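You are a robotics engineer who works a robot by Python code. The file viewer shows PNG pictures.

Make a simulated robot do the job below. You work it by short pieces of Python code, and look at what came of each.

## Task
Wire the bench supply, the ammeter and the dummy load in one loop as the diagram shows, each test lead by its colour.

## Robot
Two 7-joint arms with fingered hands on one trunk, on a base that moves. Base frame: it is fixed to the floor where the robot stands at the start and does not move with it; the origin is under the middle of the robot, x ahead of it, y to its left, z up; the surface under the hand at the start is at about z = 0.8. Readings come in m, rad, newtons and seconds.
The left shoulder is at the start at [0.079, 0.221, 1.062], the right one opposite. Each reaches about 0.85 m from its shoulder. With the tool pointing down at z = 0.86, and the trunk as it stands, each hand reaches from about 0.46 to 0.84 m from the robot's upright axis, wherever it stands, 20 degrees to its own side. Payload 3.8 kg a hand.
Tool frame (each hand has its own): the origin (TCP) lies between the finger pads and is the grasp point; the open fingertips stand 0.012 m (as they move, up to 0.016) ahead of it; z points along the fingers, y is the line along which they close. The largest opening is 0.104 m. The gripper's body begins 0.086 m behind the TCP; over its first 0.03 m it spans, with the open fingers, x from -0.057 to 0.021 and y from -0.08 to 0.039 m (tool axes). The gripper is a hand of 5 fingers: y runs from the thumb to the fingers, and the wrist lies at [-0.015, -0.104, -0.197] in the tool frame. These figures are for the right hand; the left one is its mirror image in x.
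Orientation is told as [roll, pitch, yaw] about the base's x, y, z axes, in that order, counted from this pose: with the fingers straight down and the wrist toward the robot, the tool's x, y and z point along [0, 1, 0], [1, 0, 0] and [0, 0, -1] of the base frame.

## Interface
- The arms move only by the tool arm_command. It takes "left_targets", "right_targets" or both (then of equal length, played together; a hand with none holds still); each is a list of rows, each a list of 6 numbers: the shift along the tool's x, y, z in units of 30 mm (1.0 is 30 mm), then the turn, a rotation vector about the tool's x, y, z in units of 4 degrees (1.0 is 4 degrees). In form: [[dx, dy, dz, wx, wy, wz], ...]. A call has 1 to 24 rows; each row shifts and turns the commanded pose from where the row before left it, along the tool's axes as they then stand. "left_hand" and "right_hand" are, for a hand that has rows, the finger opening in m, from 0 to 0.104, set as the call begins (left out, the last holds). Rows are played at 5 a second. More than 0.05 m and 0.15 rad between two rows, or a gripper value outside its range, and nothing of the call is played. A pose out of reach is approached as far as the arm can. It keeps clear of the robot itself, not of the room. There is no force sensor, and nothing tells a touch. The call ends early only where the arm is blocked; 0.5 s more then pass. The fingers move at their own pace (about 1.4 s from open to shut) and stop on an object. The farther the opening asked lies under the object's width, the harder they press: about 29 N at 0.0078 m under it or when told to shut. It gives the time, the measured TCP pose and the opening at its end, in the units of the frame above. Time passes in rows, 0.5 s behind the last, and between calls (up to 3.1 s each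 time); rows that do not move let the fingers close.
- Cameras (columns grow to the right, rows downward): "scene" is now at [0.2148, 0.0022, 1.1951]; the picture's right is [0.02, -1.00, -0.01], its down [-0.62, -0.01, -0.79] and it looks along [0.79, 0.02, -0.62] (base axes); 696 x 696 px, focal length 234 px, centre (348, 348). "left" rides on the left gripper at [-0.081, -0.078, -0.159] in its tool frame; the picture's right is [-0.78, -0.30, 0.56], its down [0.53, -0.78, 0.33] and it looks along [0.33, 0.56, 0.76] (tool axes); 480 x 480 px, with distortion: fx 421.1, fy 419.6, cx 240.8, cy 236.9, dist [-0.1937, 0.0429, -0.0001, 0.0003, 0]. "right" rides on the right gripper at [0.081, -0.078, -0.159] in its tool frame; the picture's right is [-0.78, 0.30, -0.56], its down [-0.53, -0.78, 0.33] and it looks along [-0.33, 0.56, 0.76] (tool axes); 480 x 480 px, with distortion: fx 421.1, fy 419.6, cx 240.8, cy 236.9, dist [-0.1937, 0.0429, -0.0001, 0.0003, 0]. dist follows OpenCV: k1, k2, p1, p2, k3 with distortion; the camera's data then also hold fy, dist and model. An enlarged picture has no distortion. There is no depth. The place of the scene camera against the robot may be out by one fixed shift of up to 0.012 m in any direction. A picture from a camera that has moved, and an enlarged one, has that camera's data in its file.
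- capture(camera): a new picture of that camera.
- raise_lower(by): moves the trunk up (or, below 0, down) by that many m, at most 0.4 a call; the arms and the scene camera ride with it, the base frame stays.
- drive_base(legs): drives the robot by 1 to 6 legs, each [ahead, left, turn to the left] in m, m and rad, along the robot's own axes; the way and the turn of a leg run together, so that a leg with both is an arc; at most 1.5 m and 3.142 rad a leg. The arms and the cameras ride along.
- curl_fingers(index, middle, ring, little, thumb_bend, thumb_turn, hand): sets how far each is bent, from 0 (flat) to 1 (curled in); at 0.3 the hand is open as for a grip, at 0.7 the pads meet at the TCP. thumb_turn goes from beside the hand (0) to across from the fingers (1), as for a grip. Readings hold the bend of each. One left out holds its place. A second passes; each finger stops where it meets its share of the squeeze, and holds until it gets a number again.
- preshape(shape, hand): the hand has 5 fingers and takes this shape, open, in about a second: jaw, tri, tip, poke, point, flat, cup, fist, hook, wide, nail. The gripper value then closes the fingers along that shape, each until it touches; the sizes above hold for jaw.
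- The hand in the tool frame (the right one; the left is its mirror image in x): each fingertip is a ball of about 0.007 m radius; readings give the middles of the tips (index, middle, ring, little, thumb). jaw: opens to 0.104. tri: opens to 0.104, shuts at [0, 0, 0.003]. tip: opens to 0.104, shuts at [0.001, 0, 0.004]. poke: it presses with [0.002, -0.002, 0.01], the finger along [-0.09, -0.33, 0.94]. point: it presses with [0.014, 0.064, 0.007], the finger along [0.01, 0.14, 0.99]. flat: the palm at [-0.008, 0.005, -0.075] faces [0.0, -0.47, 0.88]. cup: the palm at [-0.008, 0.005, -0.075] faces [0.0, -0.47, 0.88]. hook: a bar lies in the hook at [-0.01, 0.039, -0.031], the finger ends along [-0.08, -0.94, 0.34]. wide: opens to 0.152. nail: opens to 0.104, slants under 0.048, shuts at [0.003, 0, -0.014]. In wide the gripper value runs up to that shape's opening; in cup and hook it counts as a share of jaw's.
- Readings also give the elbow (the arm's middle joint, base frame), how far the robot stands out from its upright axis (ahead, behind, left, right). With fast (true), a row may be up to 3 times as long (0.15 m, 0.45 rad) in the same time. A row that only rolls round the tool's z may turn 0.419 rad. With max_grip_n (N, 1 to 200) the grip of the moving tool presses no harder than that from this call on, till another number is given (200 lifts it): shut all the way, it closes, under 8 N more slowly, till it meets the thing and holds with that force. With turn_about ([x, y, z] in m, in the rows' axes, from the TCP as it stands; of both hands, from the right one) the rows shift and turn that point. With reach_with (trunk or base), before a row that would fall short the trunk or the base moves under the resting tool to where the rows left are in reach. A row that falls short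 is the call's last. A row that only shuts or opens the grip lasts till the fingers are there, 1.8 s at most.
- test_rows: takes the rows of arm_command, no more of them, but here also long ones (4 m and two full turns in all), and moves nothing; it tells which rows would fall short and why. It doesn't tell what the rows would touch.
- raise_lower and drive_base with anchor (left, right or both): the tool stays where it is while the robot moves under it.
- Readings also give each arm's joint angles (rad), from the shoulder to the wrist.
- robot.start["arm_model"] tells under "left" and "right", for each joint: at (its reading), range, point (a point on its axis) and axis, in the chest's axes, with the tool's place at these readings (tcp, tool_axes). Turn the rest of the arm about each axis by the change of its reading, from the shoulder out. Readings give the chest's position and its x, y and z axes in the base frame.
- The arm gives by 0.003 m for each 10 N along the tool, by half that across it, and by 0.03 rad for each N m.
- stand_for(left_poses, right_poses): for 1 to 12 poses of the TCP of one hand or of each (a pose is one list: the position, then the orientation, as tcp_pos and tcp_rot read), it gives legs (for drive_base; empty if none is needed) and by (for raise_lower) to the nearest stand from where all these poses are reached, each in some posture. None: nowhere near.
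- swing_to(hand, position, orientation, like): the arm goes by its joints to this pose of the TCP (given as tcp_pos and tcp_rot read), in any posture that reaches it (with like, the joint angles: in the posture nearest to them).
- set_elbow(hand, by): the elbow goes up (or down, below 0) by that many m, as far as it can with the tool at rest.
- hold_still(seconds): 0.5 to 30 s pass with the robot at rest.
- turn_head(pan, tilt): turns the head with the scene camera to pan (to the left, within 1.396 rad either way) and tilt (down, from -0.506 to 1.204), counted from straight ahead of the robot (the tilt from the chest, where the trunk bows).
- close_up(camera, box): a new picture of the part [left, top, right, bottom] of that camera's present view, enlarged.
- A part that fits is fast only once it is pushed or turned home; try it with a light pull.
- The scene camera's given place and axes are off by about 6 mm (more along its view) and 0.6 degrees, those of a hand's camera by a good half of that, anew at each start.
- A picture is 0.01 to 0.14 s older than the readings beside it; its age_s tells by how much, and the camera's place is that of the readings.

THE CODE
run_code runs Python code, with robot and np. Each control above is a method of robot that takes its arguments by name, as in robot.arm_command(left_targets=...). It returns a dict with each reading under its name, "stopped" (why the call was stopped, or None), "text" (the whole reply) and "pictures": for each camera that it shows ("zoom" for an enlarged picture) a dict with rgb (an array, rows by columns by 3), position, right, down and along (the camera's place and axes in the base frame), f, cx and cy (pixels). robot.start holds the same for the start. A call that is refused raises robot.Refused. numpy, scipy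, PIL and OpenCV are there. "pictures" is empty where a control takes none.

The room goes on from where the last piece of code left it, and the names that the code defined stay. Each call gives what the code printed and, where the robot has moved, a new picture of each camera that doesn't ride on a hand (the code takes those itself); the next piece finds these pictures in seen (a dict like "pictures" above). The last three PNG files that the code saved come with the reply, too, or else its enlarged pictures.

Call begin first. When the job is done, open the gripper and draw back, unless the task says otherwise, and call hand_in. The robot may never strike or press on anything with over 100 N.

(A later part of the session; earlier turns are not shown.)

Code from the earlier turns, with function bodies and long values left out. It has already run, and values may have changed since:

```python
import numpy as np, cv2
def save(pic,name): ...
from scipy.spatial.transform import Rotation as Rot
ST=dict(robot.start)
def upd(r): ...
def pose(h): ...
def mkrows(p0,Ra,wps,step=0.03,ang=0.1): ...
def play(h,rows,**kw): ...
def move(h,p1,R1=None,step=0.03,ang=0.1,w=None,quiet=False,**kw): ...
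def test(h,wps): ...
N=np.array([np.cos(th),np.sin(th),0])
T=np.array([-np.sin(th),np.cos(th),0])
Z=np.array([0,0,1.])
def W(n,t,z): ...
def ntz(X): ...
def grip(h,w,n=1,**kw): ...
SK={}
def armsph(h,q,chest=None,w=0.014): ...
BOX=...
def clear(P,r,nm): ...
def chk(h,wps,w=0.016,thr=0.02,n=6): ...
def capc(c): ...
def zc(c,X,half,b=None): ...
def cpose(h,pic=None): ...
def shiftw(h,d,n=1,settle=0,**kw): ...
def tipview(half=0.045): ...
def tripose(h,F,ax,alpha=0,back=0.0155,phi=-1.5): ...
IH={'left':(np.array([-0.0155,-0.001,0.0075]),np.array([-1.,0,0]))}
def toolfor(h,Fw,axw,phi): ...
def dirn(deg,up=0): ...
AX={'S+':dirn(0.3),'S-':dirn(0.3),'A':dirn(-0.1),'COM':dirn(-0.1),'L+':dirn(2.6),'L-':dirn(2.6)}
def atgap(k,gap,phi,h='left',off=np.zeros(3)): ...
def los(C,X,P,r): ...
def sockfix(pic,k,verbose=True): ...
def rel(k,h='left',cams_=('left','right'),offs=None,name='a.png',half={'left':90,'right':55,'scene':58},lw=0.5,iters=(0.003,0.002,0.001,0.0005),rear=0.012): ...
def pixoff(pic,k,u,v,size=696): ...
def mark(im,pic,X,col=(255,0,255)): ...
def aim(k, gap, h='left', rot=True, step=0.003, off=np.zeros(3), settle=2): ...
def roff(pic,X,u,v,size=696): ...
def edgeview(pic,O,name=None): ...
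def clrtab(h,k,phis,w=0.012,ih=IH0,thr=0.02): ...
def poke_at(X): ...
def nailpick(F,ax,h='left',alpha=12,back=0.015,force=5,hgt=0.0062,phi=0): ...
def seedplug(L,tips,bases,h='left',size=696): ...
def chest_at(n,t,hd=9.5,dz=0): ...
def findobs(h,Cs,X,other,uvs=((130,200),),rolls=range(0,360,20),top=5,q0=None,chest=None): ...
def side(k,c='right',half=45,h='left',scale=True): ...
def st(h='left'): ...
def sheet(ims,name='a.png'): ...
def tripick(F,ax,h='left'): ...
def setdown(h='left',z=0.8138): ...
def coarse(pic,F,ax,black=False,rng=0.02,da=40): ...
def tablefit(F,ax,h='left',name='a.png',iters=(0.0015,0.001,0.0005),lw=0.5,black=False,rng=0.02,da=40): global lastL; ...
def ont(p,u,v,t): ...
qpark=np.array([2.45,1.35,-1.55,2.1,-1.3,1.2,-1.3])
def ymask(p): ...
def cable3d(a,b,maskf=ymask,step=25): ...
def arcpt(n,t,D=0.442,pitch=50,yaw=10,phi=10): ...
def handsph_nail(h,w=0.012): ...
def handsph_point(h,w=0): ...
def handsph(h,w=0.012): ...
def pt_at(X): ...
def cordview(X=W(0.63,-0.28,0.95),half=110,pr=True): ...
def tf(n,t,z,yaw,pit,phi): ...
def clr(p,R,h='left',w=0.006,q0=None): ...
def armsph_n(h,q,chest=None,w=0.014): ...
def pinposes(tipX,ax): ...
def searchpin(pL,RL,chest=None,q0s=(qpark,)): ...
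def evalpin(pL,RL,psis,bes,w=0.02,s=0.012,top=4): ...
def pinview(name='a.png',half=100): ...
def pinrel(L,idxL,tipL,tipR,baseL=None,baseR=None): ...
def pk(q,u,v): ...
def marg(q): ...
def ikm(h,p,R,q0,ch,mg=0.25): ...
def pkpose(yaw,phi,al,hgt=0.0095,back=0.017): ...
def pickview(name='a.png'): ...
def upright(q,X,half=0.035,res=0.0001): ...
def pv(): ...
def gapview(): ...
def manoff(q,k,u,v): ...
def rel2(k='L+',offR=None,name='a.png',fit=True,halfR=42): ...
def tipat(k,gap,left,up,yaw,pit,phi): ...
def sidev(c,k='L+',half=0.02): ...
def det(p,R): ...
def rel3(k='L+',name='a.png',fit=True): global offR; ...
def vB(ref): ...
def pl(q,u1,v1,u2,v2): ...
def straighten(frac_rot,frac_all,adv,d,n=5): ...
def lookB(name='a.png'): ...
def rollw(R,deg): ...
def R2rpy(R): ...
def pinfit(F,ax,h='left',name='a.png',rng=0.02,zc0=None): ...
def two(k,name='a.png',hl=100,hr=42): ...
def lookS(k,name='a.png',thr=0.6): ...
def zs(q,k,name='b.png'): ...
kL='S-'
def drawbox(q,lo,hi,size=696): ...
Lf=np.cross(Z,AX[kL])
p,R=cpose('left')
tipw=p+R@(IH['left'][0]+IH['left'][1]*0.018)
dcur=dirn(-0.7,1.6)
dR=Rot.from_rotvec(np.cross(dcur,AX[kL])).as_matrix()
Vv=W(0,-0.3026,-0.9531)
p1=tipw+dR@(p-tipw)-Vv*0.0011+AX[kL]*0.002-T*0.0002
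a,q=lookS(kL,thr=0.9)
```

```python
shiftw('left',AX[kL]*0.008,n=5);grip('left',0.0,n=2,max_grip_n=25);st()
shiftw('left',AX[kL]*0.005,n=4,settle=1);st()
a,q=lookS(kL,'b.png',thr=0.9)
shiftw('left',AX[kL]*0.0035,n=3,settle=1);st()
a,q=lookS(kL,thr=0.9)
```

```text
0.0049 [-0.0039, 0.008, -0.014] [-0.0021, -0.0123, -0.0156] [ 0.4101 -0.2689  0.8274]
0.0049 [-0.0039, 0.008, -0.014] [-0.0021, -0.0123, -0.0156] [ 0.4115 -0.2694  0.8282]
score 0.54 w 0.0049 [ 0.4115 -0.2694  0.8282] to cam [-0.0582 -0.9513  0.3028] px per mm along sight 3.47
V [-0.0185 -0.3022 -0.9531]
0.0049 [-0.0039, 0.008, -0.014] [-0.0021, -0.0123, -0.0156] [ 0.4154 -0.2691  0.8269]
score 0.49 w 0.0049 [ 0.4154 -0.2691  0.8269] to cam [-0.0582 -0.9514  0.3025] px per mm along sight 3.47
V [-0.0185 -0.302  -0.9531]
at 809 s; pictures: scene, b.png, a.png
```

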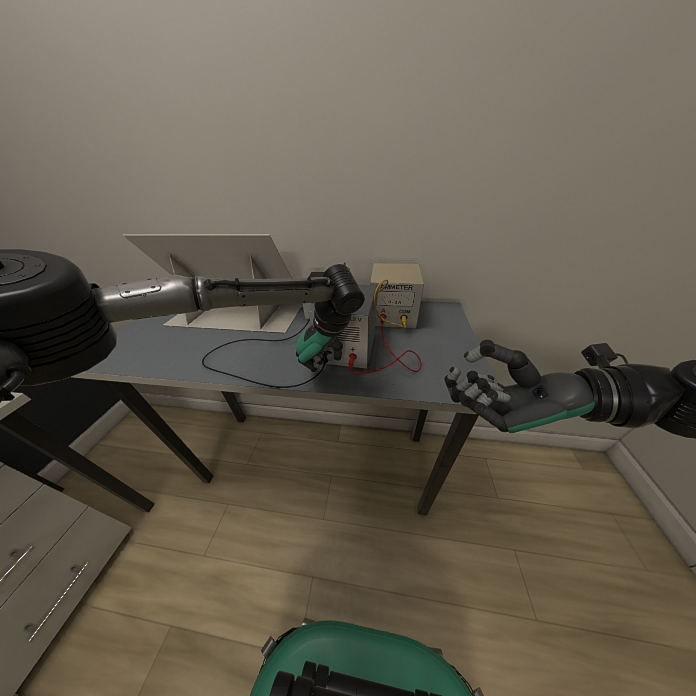

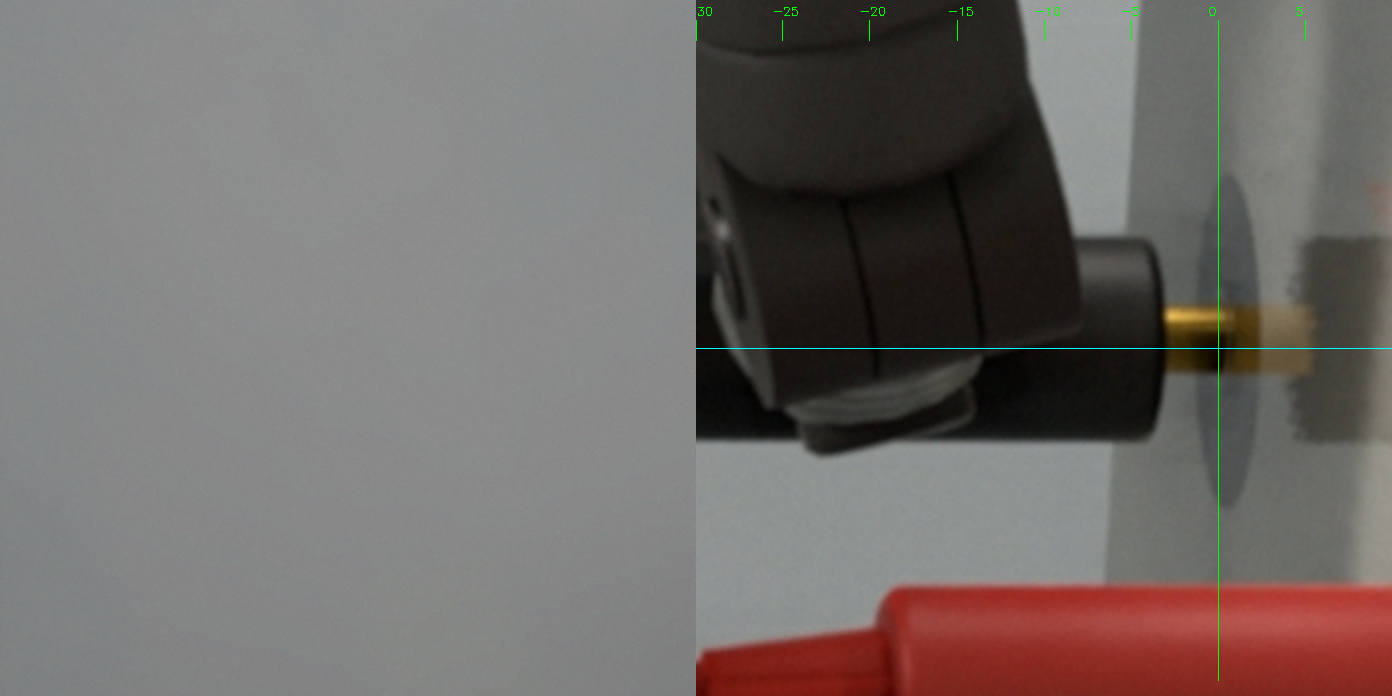

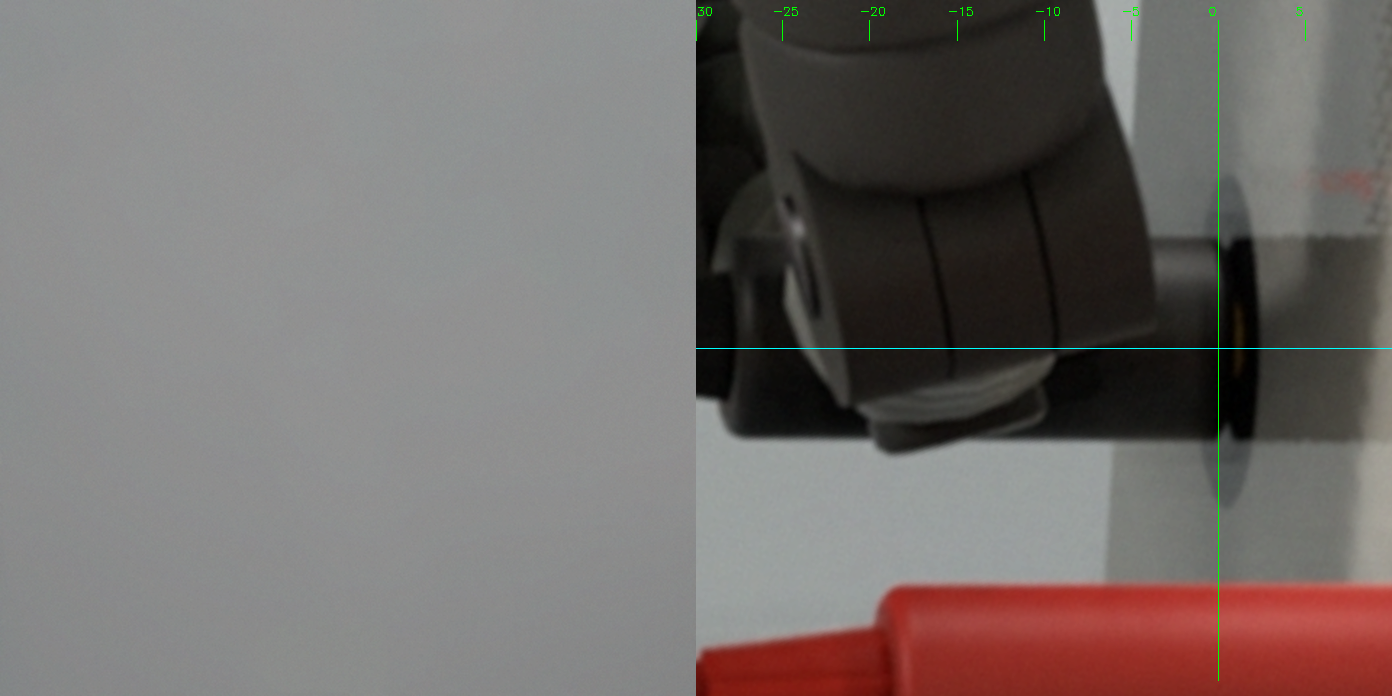

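```python
print(kL, AX[kL])
shiftw('left',AX[kL]*0.002,n=2,settle=1)
lookS(kL,thr=0.9)
```

```text
S- [0.9945 0.1045 0.    ]
score 0.47 w 0.0049 [ 0.4164 -0.2677  0.8272] to cam [-0.0582 -0.9511  0.3034] px per mm along sight 3.49
V [-0.0185 -0.3029 -0.9529]
at 810 s; pictures: scene, a.png
```

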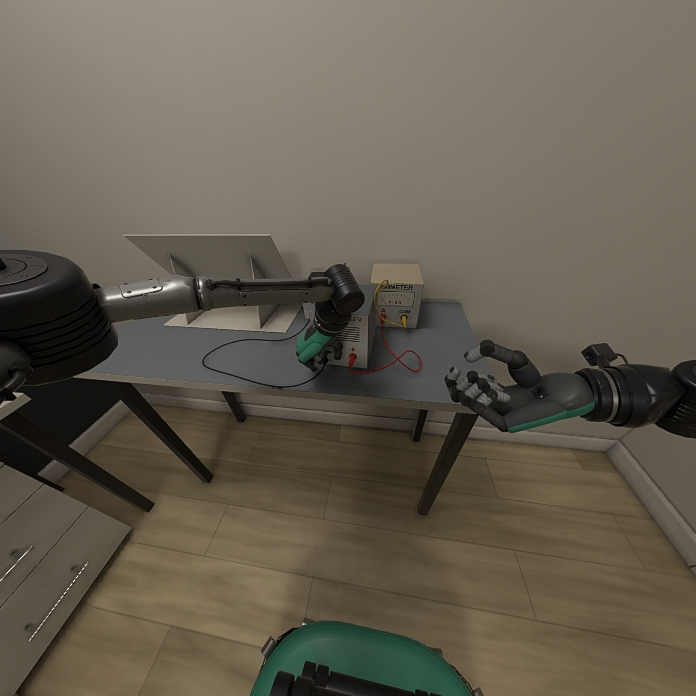

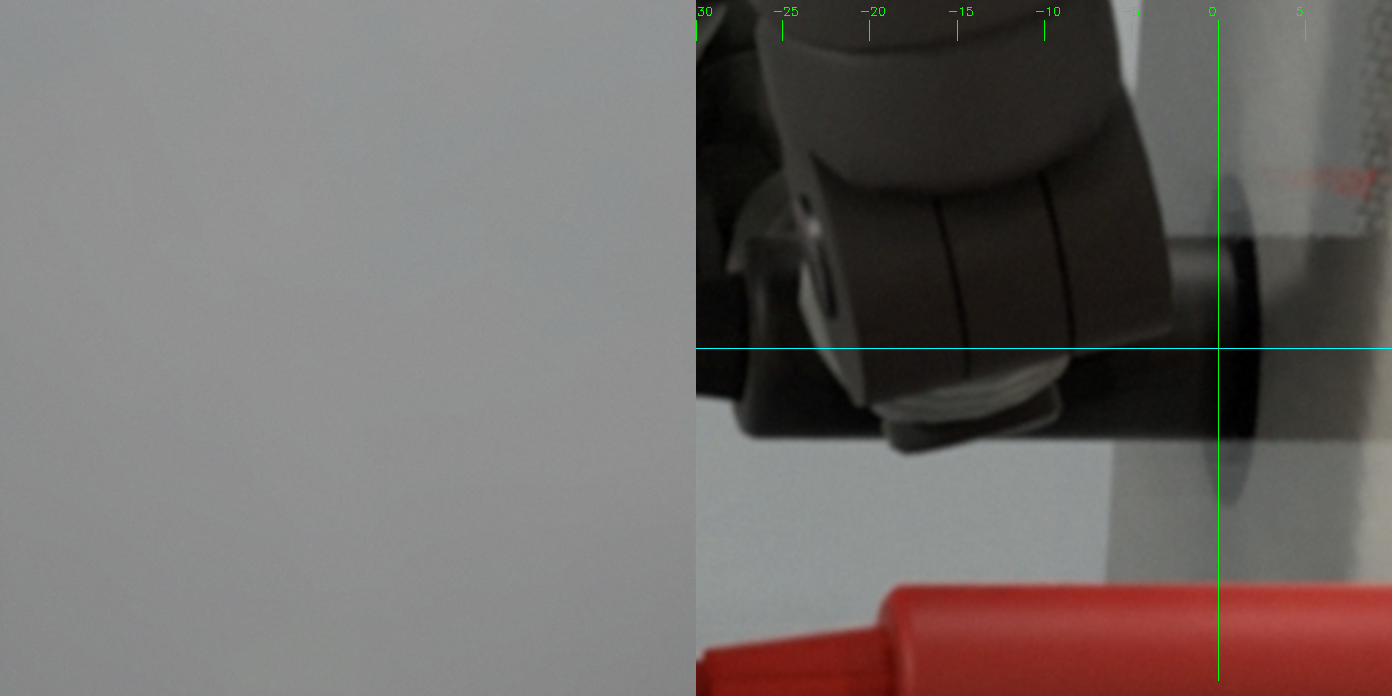

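```python
shiftw('left',AX[kL]*0.001,n=1,settle=2)
a,q=lookS(kL,thr=0.9)
```

```text
score 0.47 w 0.0049 [ 0.4169 -0.2676  0.8272] to cam [-0.0581 -0.95    0.3067] px per mm along sight 3.48
V [-0.0187 -0.3061 -0.9518]
at 811 s; pictures: scene, a.png
```

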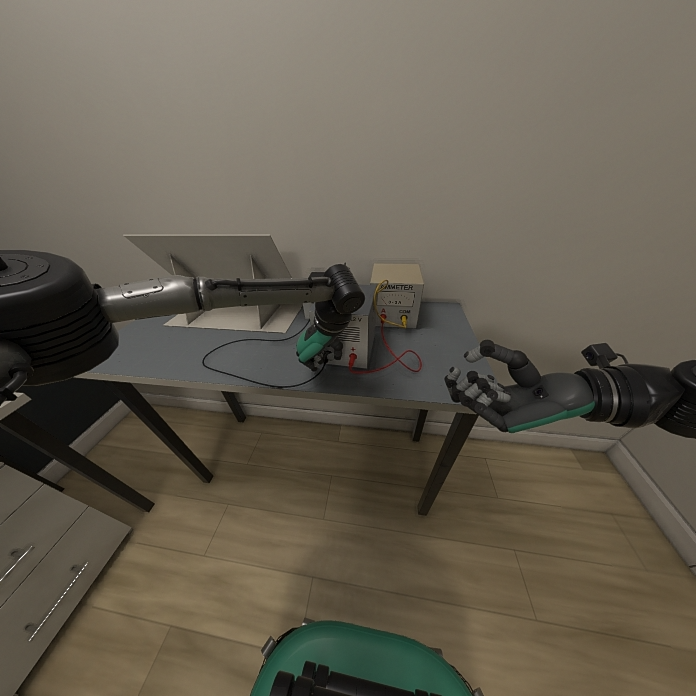

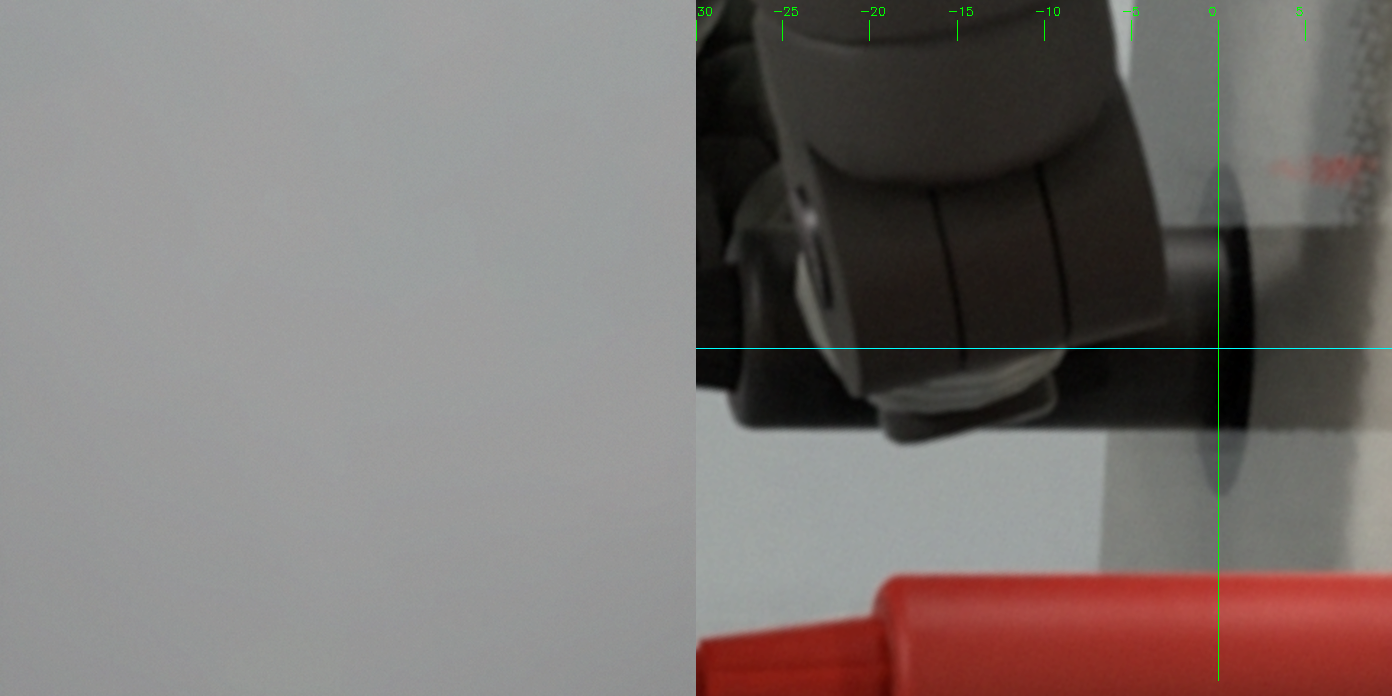

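```python
shiftw('left',-AX[kL]*0.006,n=3,settle=1)
a,q=lookS(kL,name='a0.png',thr=0.9)
grip('left',0.02,n=3)
p,R=pose('left')
print(ntz(p),[ntz(R[:,i]) for i in range(3)])
w=chk('left',[(p-R[:,2]*0.025,R)],w=0.02)
a,q=lookS(kL,thr=0.9)
```

```text
score 0.48 w 0.0043 [ 0.4163 -0.2689  0.8272] to cam [-0.0581 -0.9505  0.3053] px per mm along sight 3.42
V [-0.0186 -0.3047 -0.9523]
[ 0.4149 -0.269   0.8271] [array([-0.9767, -0.0848, -0.197 ]), array([-0.0333,  0.9673, -0.2513]), array([ 0.2119, -0.2389, -0.9476])]
chk {'supply': (0.0061, 'thumb')} q [ 2.    0.54 -1.85  1.55  1.39 -1.65  2.69]
score 0.47 w 0.021 [ 0.4156 -0.2687  0.8273] to cam [-0.0581 -0.9502  0.3061] px per mm along sight 3.43
V [-0.0187 -0.3055 -0.952 ]
at 813 s; pictures: scene, a0.png, a.png
```

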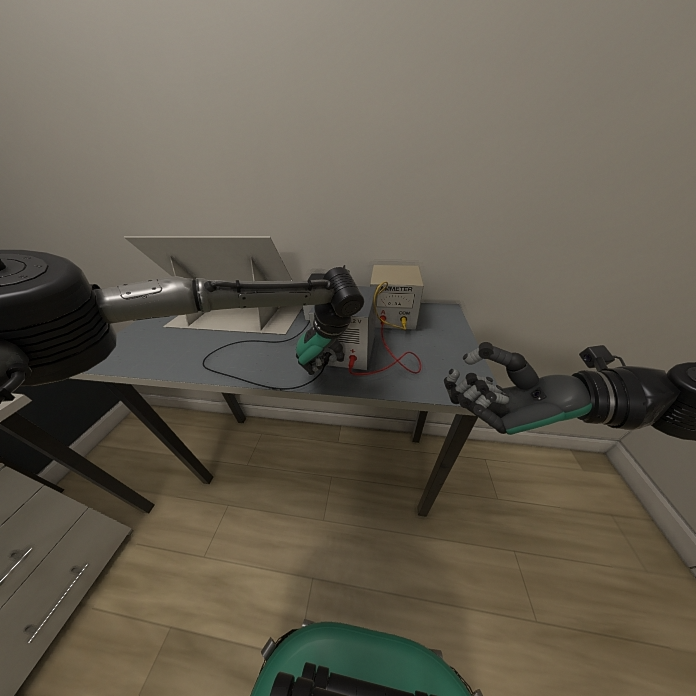

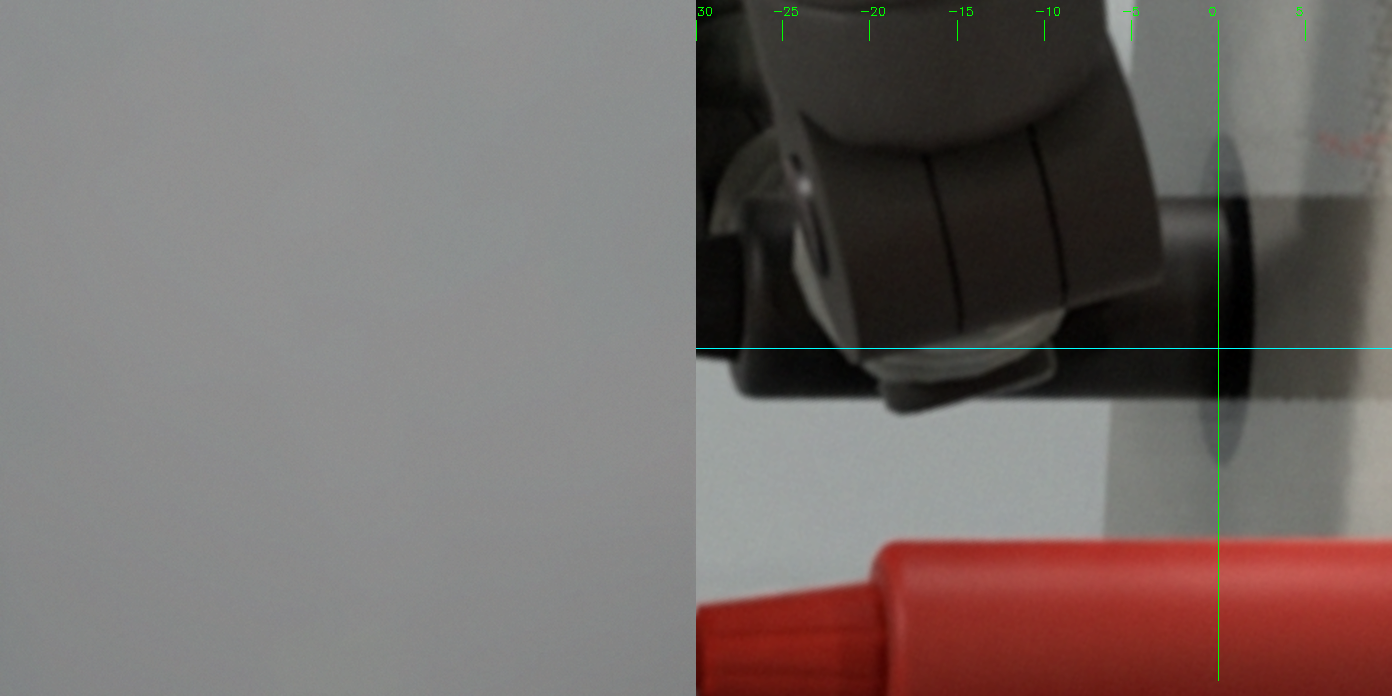

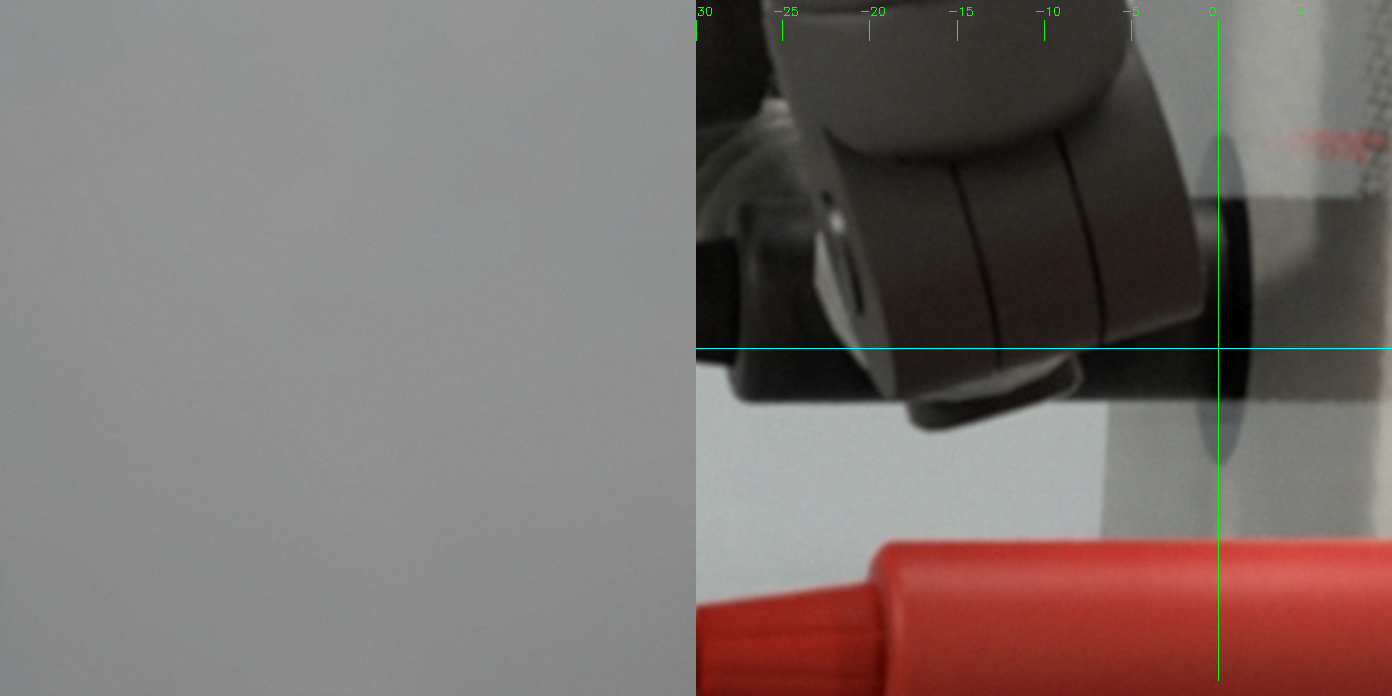

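```python
p,R=pose('left')
p1=p-R[:,2]*0.03
p2=p1-N*0.04+Z*0.06
w=chk('left',[(p1,R),(p2,R)],w=0.02)
if 'ik' not in w:
    move('left',p1,R,step=0.008)
    move('left',p2,R,step=0.02)
q=zc('right',SK[kL]-AX[kL]*0.01,40)
save(sidev(q,kL),'a.png') if save.__code__.co_varnames[0]!='name' else save('a.png',sidev(q,kL))
```

```text
chk {'supply': (0.0062, 'thumb')} q [ 2.12  0.62 -1.79  1.72  1.48 -1.78  2.74]
left at [ 0.448  -0.1893  0.8565] err [0.0019 0.0015 0.001 ] rot err deg [-0.    0.    0.06] w 0.0209
left at [ 0.4069 -0.198   0.9141] err [ 0.0002 -0.0006 -0.0014] rot err deg [0. 0. 0.] w 0.0209
V [-0.0186 -0.3049 -0.9522]
Traceback (most recent call last):
  File "code219", line 9, in <module>
    save(sidev(q,kL),'a.png') if save.__code__.co_varnames[0]!='name' else save('a.png',sidev(q,kL))
    ~~~~^^^^^^^^^^^^^^^^^^^^^
  File "code1", line 8, in save
    def save(pic,name): Image.fromarray(pic['rgb']).save(name)
                                        ~~~^^^^^^^
IndexError: only integers, slices (`:`), ellipsis (`...`), numpy.newaxis (`None`) and integer or boolean arrays are valid indices
at 816 s; pictures: scene, 1950_zoom.png
```

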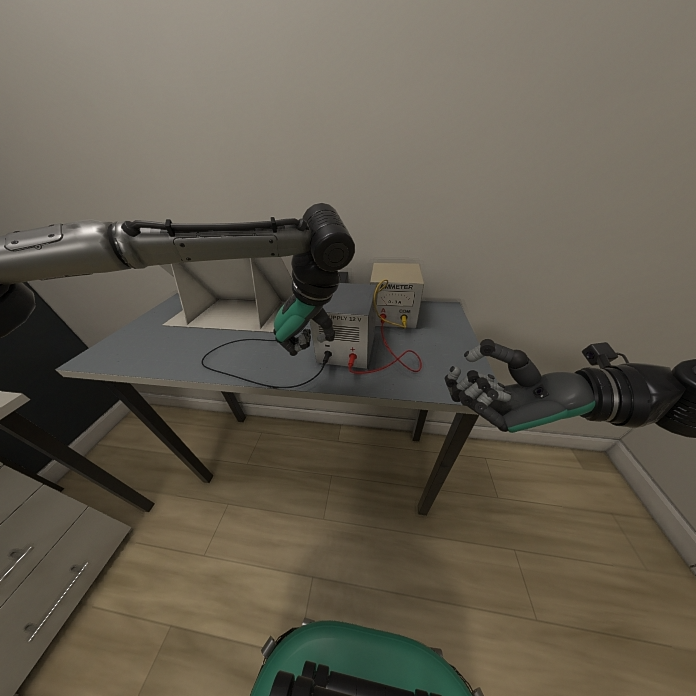

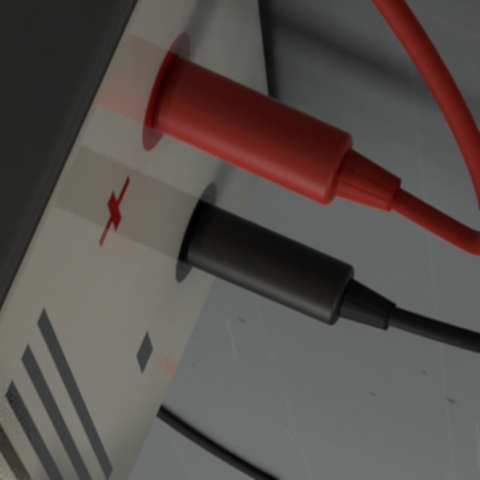

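```python
p,R=pose('left')
print(ntz(p))
p1=W(0.33,-0.20,1.0)
p2=W(0.25,-0.10,1.05)
w=chk('left',[(p1,R),(p2,R)],w=0.02)
print(qpark)
print({k:ntz(v) for k,v in SK.items()})
```

```text
[ 0.3686 -0.2624  0.9141]
chk {} q [ 2.81  1.19 -2.05  2.08  1.68 -1.99  2.43]
[ 2.45  1.35 -1.55  2.1  -1.3   1.2  -1.3 ]
{'S+': array([ 0.432 , -0.3268,  0.8389]), 'S-': array([ 0.4324, -0.2667,  0.8389]), 'COM': array([ 0.6157, -0.4521,  0.8389]), 'A': array([ 0.6155, -0.3921,  0.8389]), 'L-': array([ 0.6407, -0.1767,  0.8389]), 'L+': array([ 0.6432, -0.2367,  0.8389])}
at 816 s; pictures: none, as the robot has not moved
```

```python
move('left',p1,R,step=0.025)
move('left',p2,R,step=0.03)
a=zc('scene',W(0.52,-0.28,0.85),130)
save(a,'a.png')
print(ntz(a['position']))
a=zc('scene',W(0.55,-0.32,0.86),65)
save(a,'b.png')
```

```text
left at [ 0.3586 -0.143   1.0002] err [ 0.0001 -0.0002  0.0002] rot err deg [-0.02  0.11 -0.03] w 0.0209
left at [ 0.262  -0.0563  1.0519] err [-0.0011  0.0011  0.0019] rot err deg [-0.17 -0.03 -0.11] w 0.0209
[ 0.02   -0.3873  1.1963]
at 819 s; pictures: scene, a.png, b.png
```

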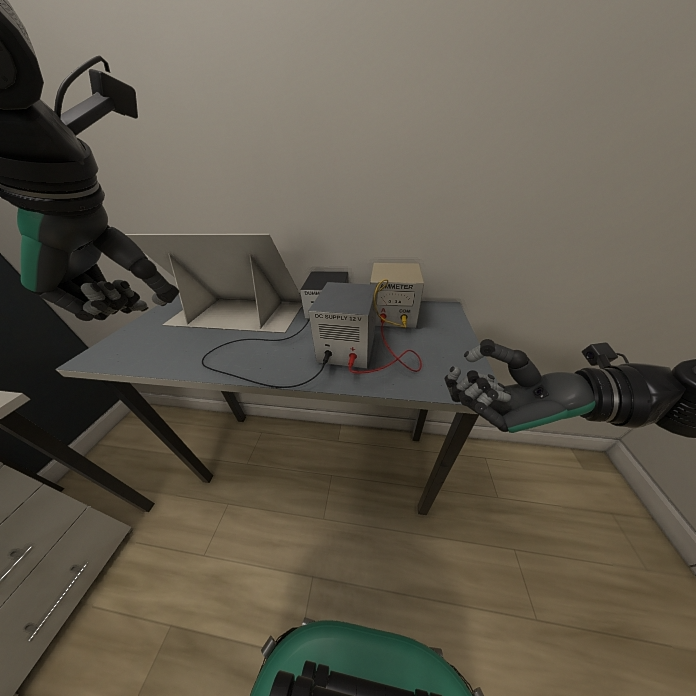

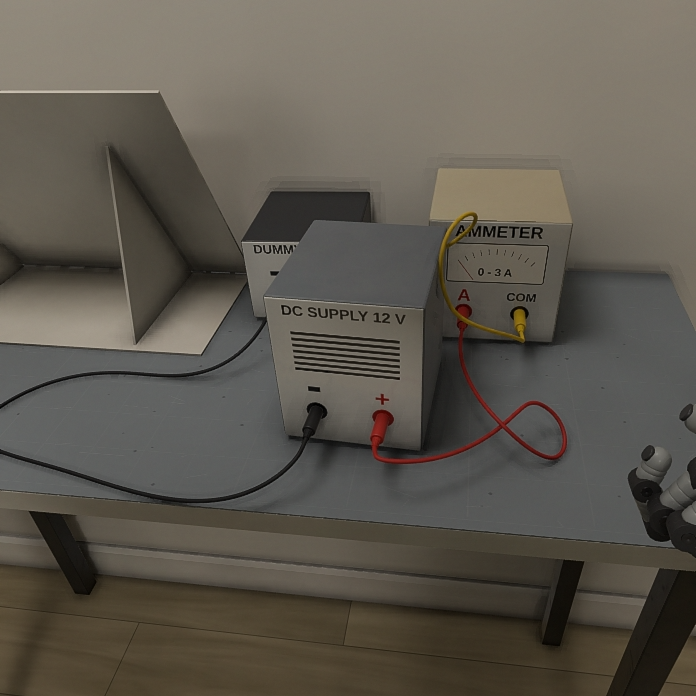

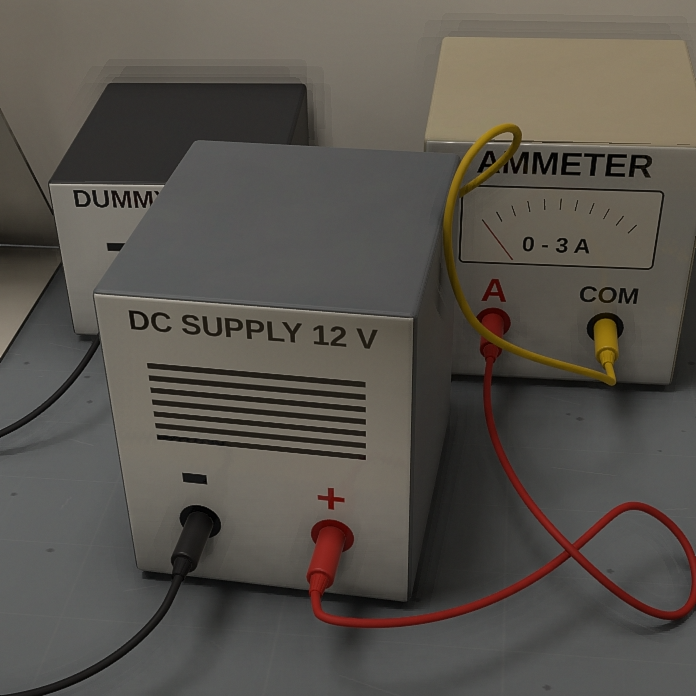

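```python
other=armsph('left',np.array(ST['left_joint angles']))
print(ST['right_joint angles'])
X=(SK['L+']+SK['L-'])/2-N*0.005
Cs=[W(n,t,z) for n in (0.55,0.58,0.60) for t in (-0.30,-0.38,-0.45,-0.52) for z in (1.12,1.2)]
out=findobs('right',Cs,X,other,top=10)
```

```text
[1.674, 1.382, -1.641, 2.162, -0.316, 0.606, -1.302]
    3.52 cam [ 0.55 -0.52  1.12] tcp [ 0.5193 -0.3849  0.9822] [ 2.01  0.4  -1.83  1.02 -0.76  0.84 -1.49] (0.028, 'index') other 0.361 los 0.4191
    3.71 cam [ 0.55 -0.52  1.12] tcp [ 0.5193 -0.3686  1.0003] [ 2.09  0.35 -1.9   1.04 -0.73  0.86 -1.08] (0.021, 'ring') other 0.347 los 0.4191
    3.92 cam [ 0.58 -0.52  1.12] tcp [ 0.535  -0.3781  0.9934] [ 2.01  0.25 -1.84  0.76 -0.67  1.02 -1.41] (0.0253, 'index') other 0.369 los 0.4287
    4.0 cam [ 0.55 -0.52  1.12] tcp [ 0.5275 -0.4014  0.9663] [ 1.92  0.38 -1.76  0.89 -0.75  0.88 -1.95] (0.036, 'index') other 0.379 los 0.4191
    4.15 cam [ 0.55 -0.52  1.2 ] tcp [ 0.5139 -0.3904  1.0583] [ 2.2   0.31 -1.89  0.93 -0.76  1.08 -1.16] (0.0858, 'ring') other 0.332 los 0.4034
    4.15 cam [ 0.55 -0.52  1.2 ] tcp [ 0.5163 -0.4089  1.0428] [ 2.14  0.35 -1.84  0.9  -0.79  1.06 -1.57] (0.0875, 'index') other 0.352 los 0.4034
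    4.34 cam [ 0.55 -0.52  1.12] tcp [ 0.5274 -0.3546  1.0185] [ 2.14  0.26 -1.94  0.94 -0.65  0.93 -0.73] (0.0279, 'index') other 0.322 los 0.4191
    4.34 cam [ 0.58 -0.52  1.12] tcp [ 0.5394 -0.3625  1.0117] [ 2.06  0.18 -1.88  0.7  -0.62  1.08 -1.03] (0.0276, 'index') other 0.348 los 0.4287
    4.38 cam [ 0.58 -0.52  1.12] tcp [ 0.539  -0.3945  0.9759] [ 1.93  0.24 -1.78  0.65 -0.66  1.04 -1.85] (0.0314, 'index') other 0.383 los 0.4287
    4.54 cam [ 0.55 -0.45  1.2 ] tcp [ 0.5196 -0.3585  1.03  ] [ 2.16  0.16 -1.91  0.78 -0.83  1.07 -1.5 ] (0.0528, 'ring') other 0.306 los 0.3697
at 819 s; pictures: none, as the robot has not moved
```

```python
o=out[4]
pr,Rr=pose('right');pr0,Rr0=pr.copy(),Rr.copy()
pm=W(0.33,-0.46,1.09)
Rm=Rr@Rot.from_rotvec(Rot.from_matrix(Rr.T@o[2]).as_rotvec()*0.5).as_matrix()
wps=[(pm,Rm),(o[1],o[2])]
w=chk('right',wps,w=0.02,thr=0.06)
print(test('right',wps))
```

```text
chk {} q [ 2.11  0.33 -1.7   0.92 -0.96  1.14 -1.1 ]
every row is in reach
right fingertips at the last pose, as now bent (base frame): [[0.579, -0.317, 1.049], [0.563, -0.345, 1.072], [0.547, -0.354, 1.072], [0.536, -0.361, 1.072], [0.568, -0.31, 1.077]]
at 819 s; pictures: scene
```

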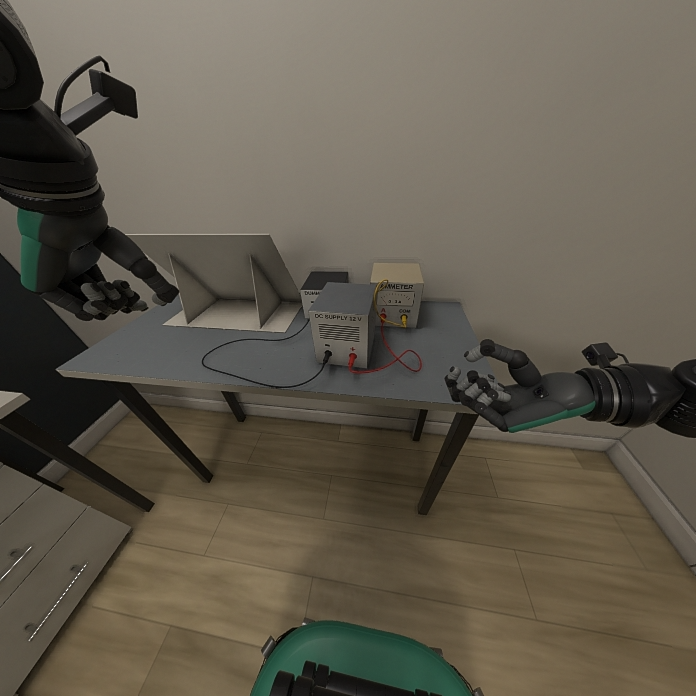

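```python
move('right',pm,Rm,step=0.03)
move('right',o[1],o[2],step=0.03)
robot.hold_still(seconds=0.5)
b=capc('right')
a1=zc('right',(SK['L+']+SK['L-'])/2-N*0.015,45,b)
a2=zc('right',(SK['A']+SK['COM'])/2-N*0.015,55,b)
save(b,'a.png')
sheet([np.clip(cv2.resize(x['rgb'],(800,800),interpolation=cv2.INTER_CUBIC)*1.4,0,255).astype(np.uint8) for x in (a1,a2)],'b.png')
```

```text
right at [ 0.4021 -0.3999  1.0889] err [ 0.0007 -0.0007 -0.0011] rot err deg [-0.06  0.33  0.15] w 0.0168
right at [ 0.5687 -0.3008  1.0594] err [-0.0026 -0.0006  0.0011] rot err deg [ 0.22 -0.13  0.1 ] w 0.0168
at 823 s; pictures: scene, a.png, b.png
```

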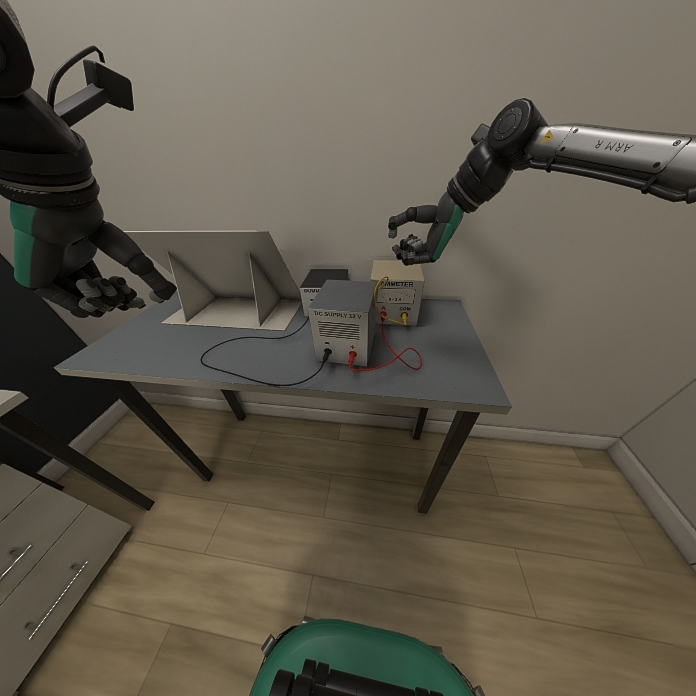

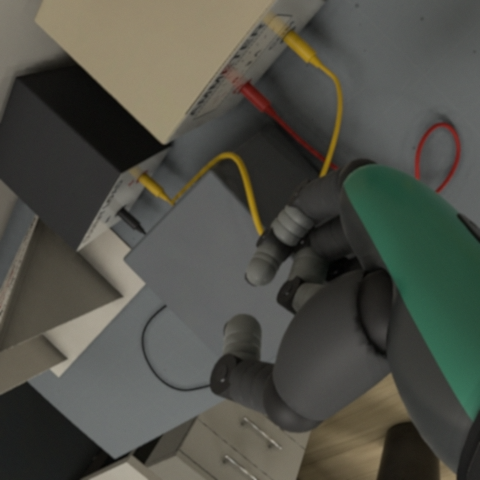

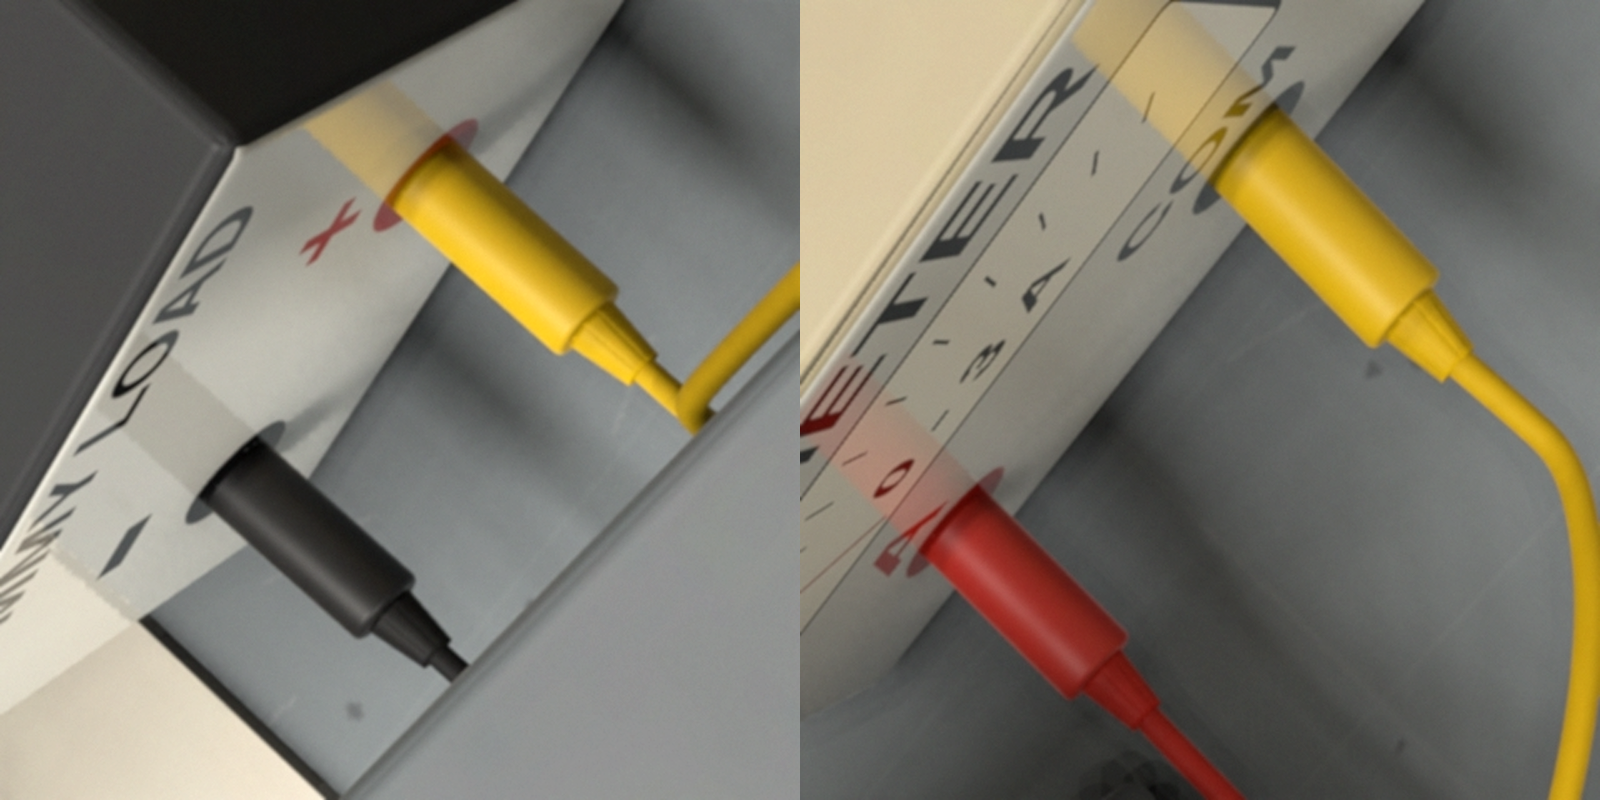

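```python
b=capc('right')
ims=[]
for k in ('L-','L+','A','COM'):
    q=zc('right',SK[k]-N*0.003,18,b)
    ims.append(np.clip(cv2.resize(q['rgb'],(700,700),interpolation=cv2.INTER_CUBIC)*1.7,0,255).astype(np.uint8))
sheet(ims,'a.png')
print(ntz(q['position']))
```

```text
[ 0.5482 -0.5193  1.2049]
at 823 s; pictures: a.png
```

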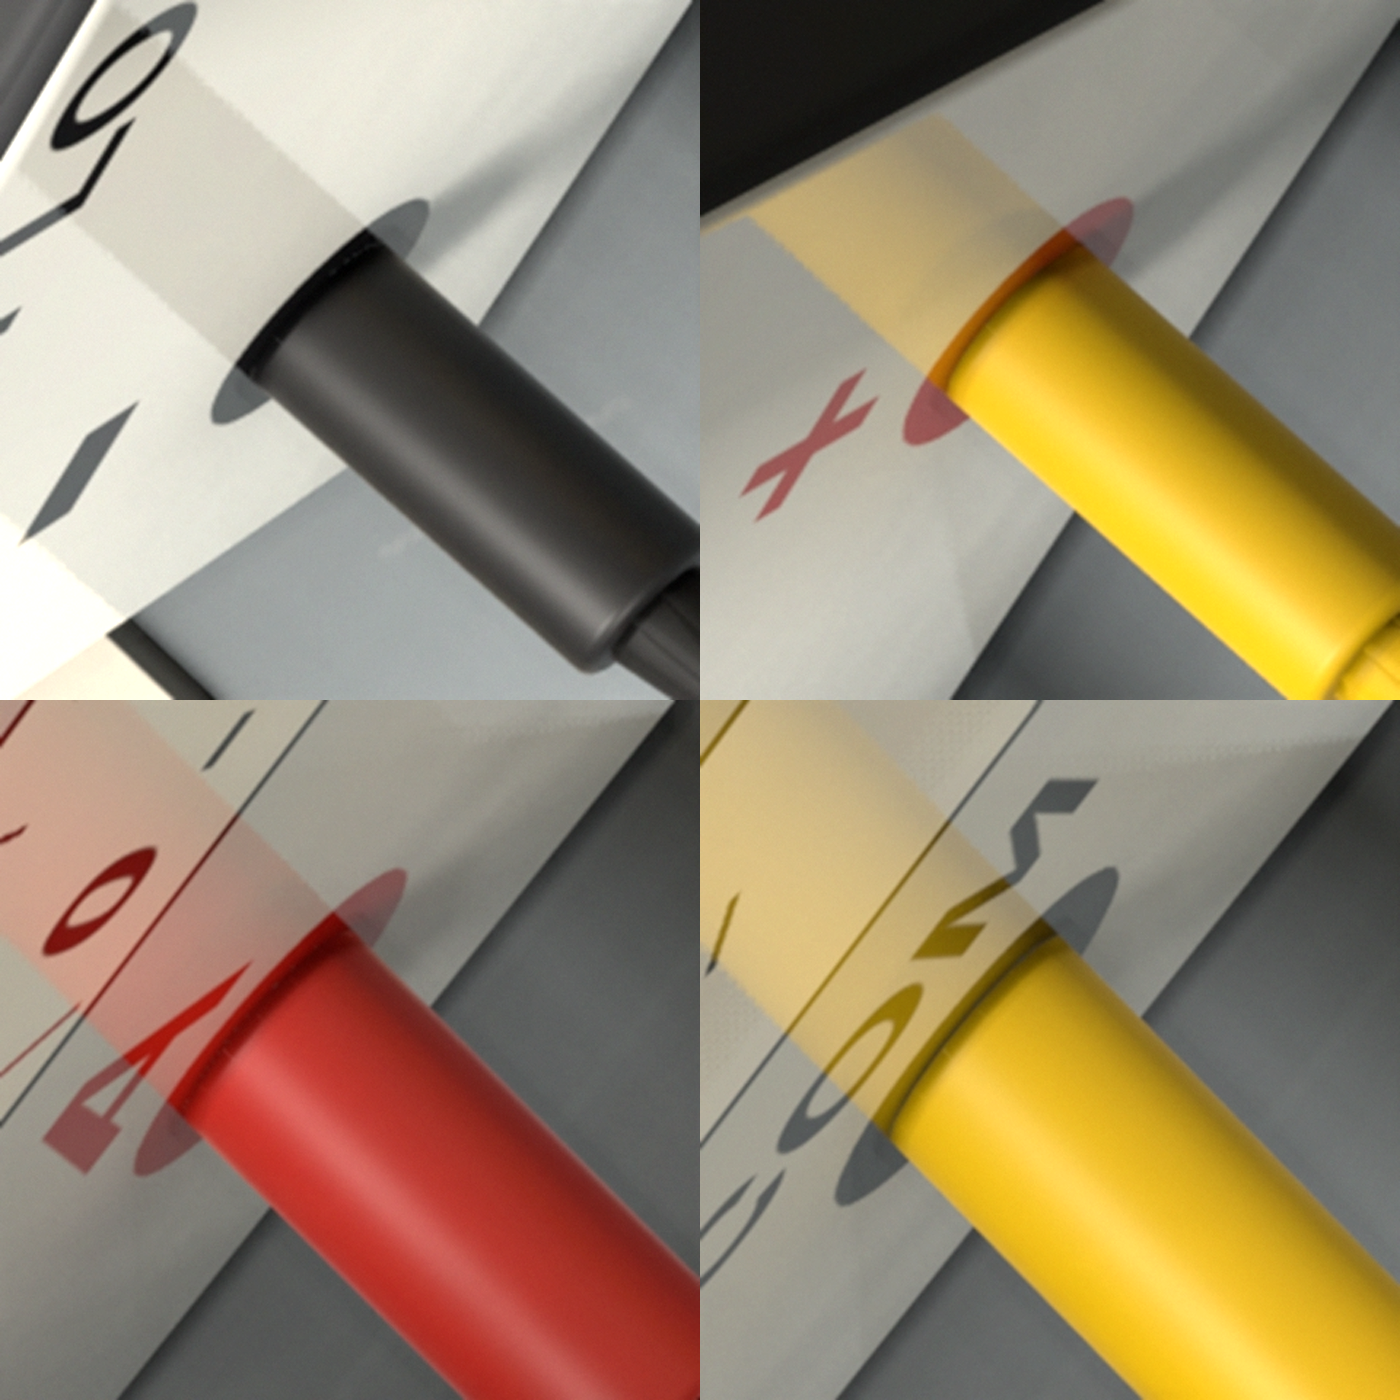

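```python
pe=W(0.22,-0.52,1.05)
w=chk('right',[(pm,Rm),(pe,Rr0)],w=0.02,thr=0.06)
move('right',pm,Rm,step=0.03)
move('right',pe,Rr0,step=0.03)
r=upd(robot.arm_command(left_targets=[[0]*6]*2,right_targets=[[0]*6]*2,left_hand=0.09,right_hand=0.09))
r=robot.hold_still(seconds=3)
print(r['text'][:900])
for h in ('left','right'):
    print(h,ntz(pose(h)[0]),clear(*armsph(h,np.array(ST[h+'_joint angles']),w=0.09)))
save(zc('scene',W(0.52,-0.24,0.85),135),'a.png')
```

```text
chk {} q [ 1.96  1.66 -1.68  2.37 -0.37  0.73 -1.06]
right at [ 0.4032 -0.4002  1.0902] err [ 0.0018 -0.001   0.0002] rot err deg [-0.27  0.12 -0.16] w 0.0168
right at [ 0.3014 -0.4752  1.0486] err [-0.0014  0.0014 -0.0014] rot err deg [ 0.07 -0.03 -0.13] w 0.0168
time: 831.2
left_tcp_pos: [0.2624, -0.0566, 1.0498]
left_tcp_rot: [-0.206, 0.255, 1.77]
left_width: 0.0903
left_shape: nail
left_bend: [0.35, 0.93, 0.95, 0.96, 0.35, 0.98]
left_fingertips: [[0.0007, 0.0526, 0.0044], [0.0098, -0.0043, -0.0467], [0.0252, -0.0073, -0.0546], [0.0367, -0.0086, -0.0621], [-0.0001, -0.0526, 0.0034]]
left_joint angles: [2.756, 1.196, -2.016, 2.086, 1.669, -1.991, 2.436]
left_elbow: [-0.0379, 0.0671, 1.169]
right_tcp_pos: [0.3014, -0.4755, 1.0488]
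right_tcp_rot: [-2.677, 1.112, 1.943]
right_width: 0.0909
right_shape: nail
right_bend: [0.34, 0.93, 0.95, 0.96, 0.36, 0.98]
right_fingertips: [[0.0003, 0.0511, 0.0043], [-0.0091, -0.0045, -0.047], [-0.0243, -0.0071, -0.0553], [-0.0354, -0.0084, -0.062], [-0.0001, -0.0531, 0.0032]]
right_joint angles: [1.803, 1.644, -1.58, 2.361, -0.351, 0.712, -1.107]
right_elbow: [0.0499, -0.9295, 1.0733]
trunk travel left (down, up):
left [ 0.2495 -0.0991  1.0498] {'table': (0.2583, 'index'), 'supply': (0.2268, 'thumb'), 'load': (0.4204, 'thumb'), 'amm': (0.4285, 'thumb'), 'wall': (0.4719, 'cam'), 'board': (0.3262, 'cam')}
right [ 0.2188 -0.5187  1.0488] {'table': (0.2049, 'index'), 'supply': (0.2463, 'index'), 'load': (0.4859, 'index'), 'amm': (0.3956, 'index'), 'wall': (0.5089, 'cam'), 'board': (0.5529, 'index')}
at 831 s; pictures: scene, a.png
```

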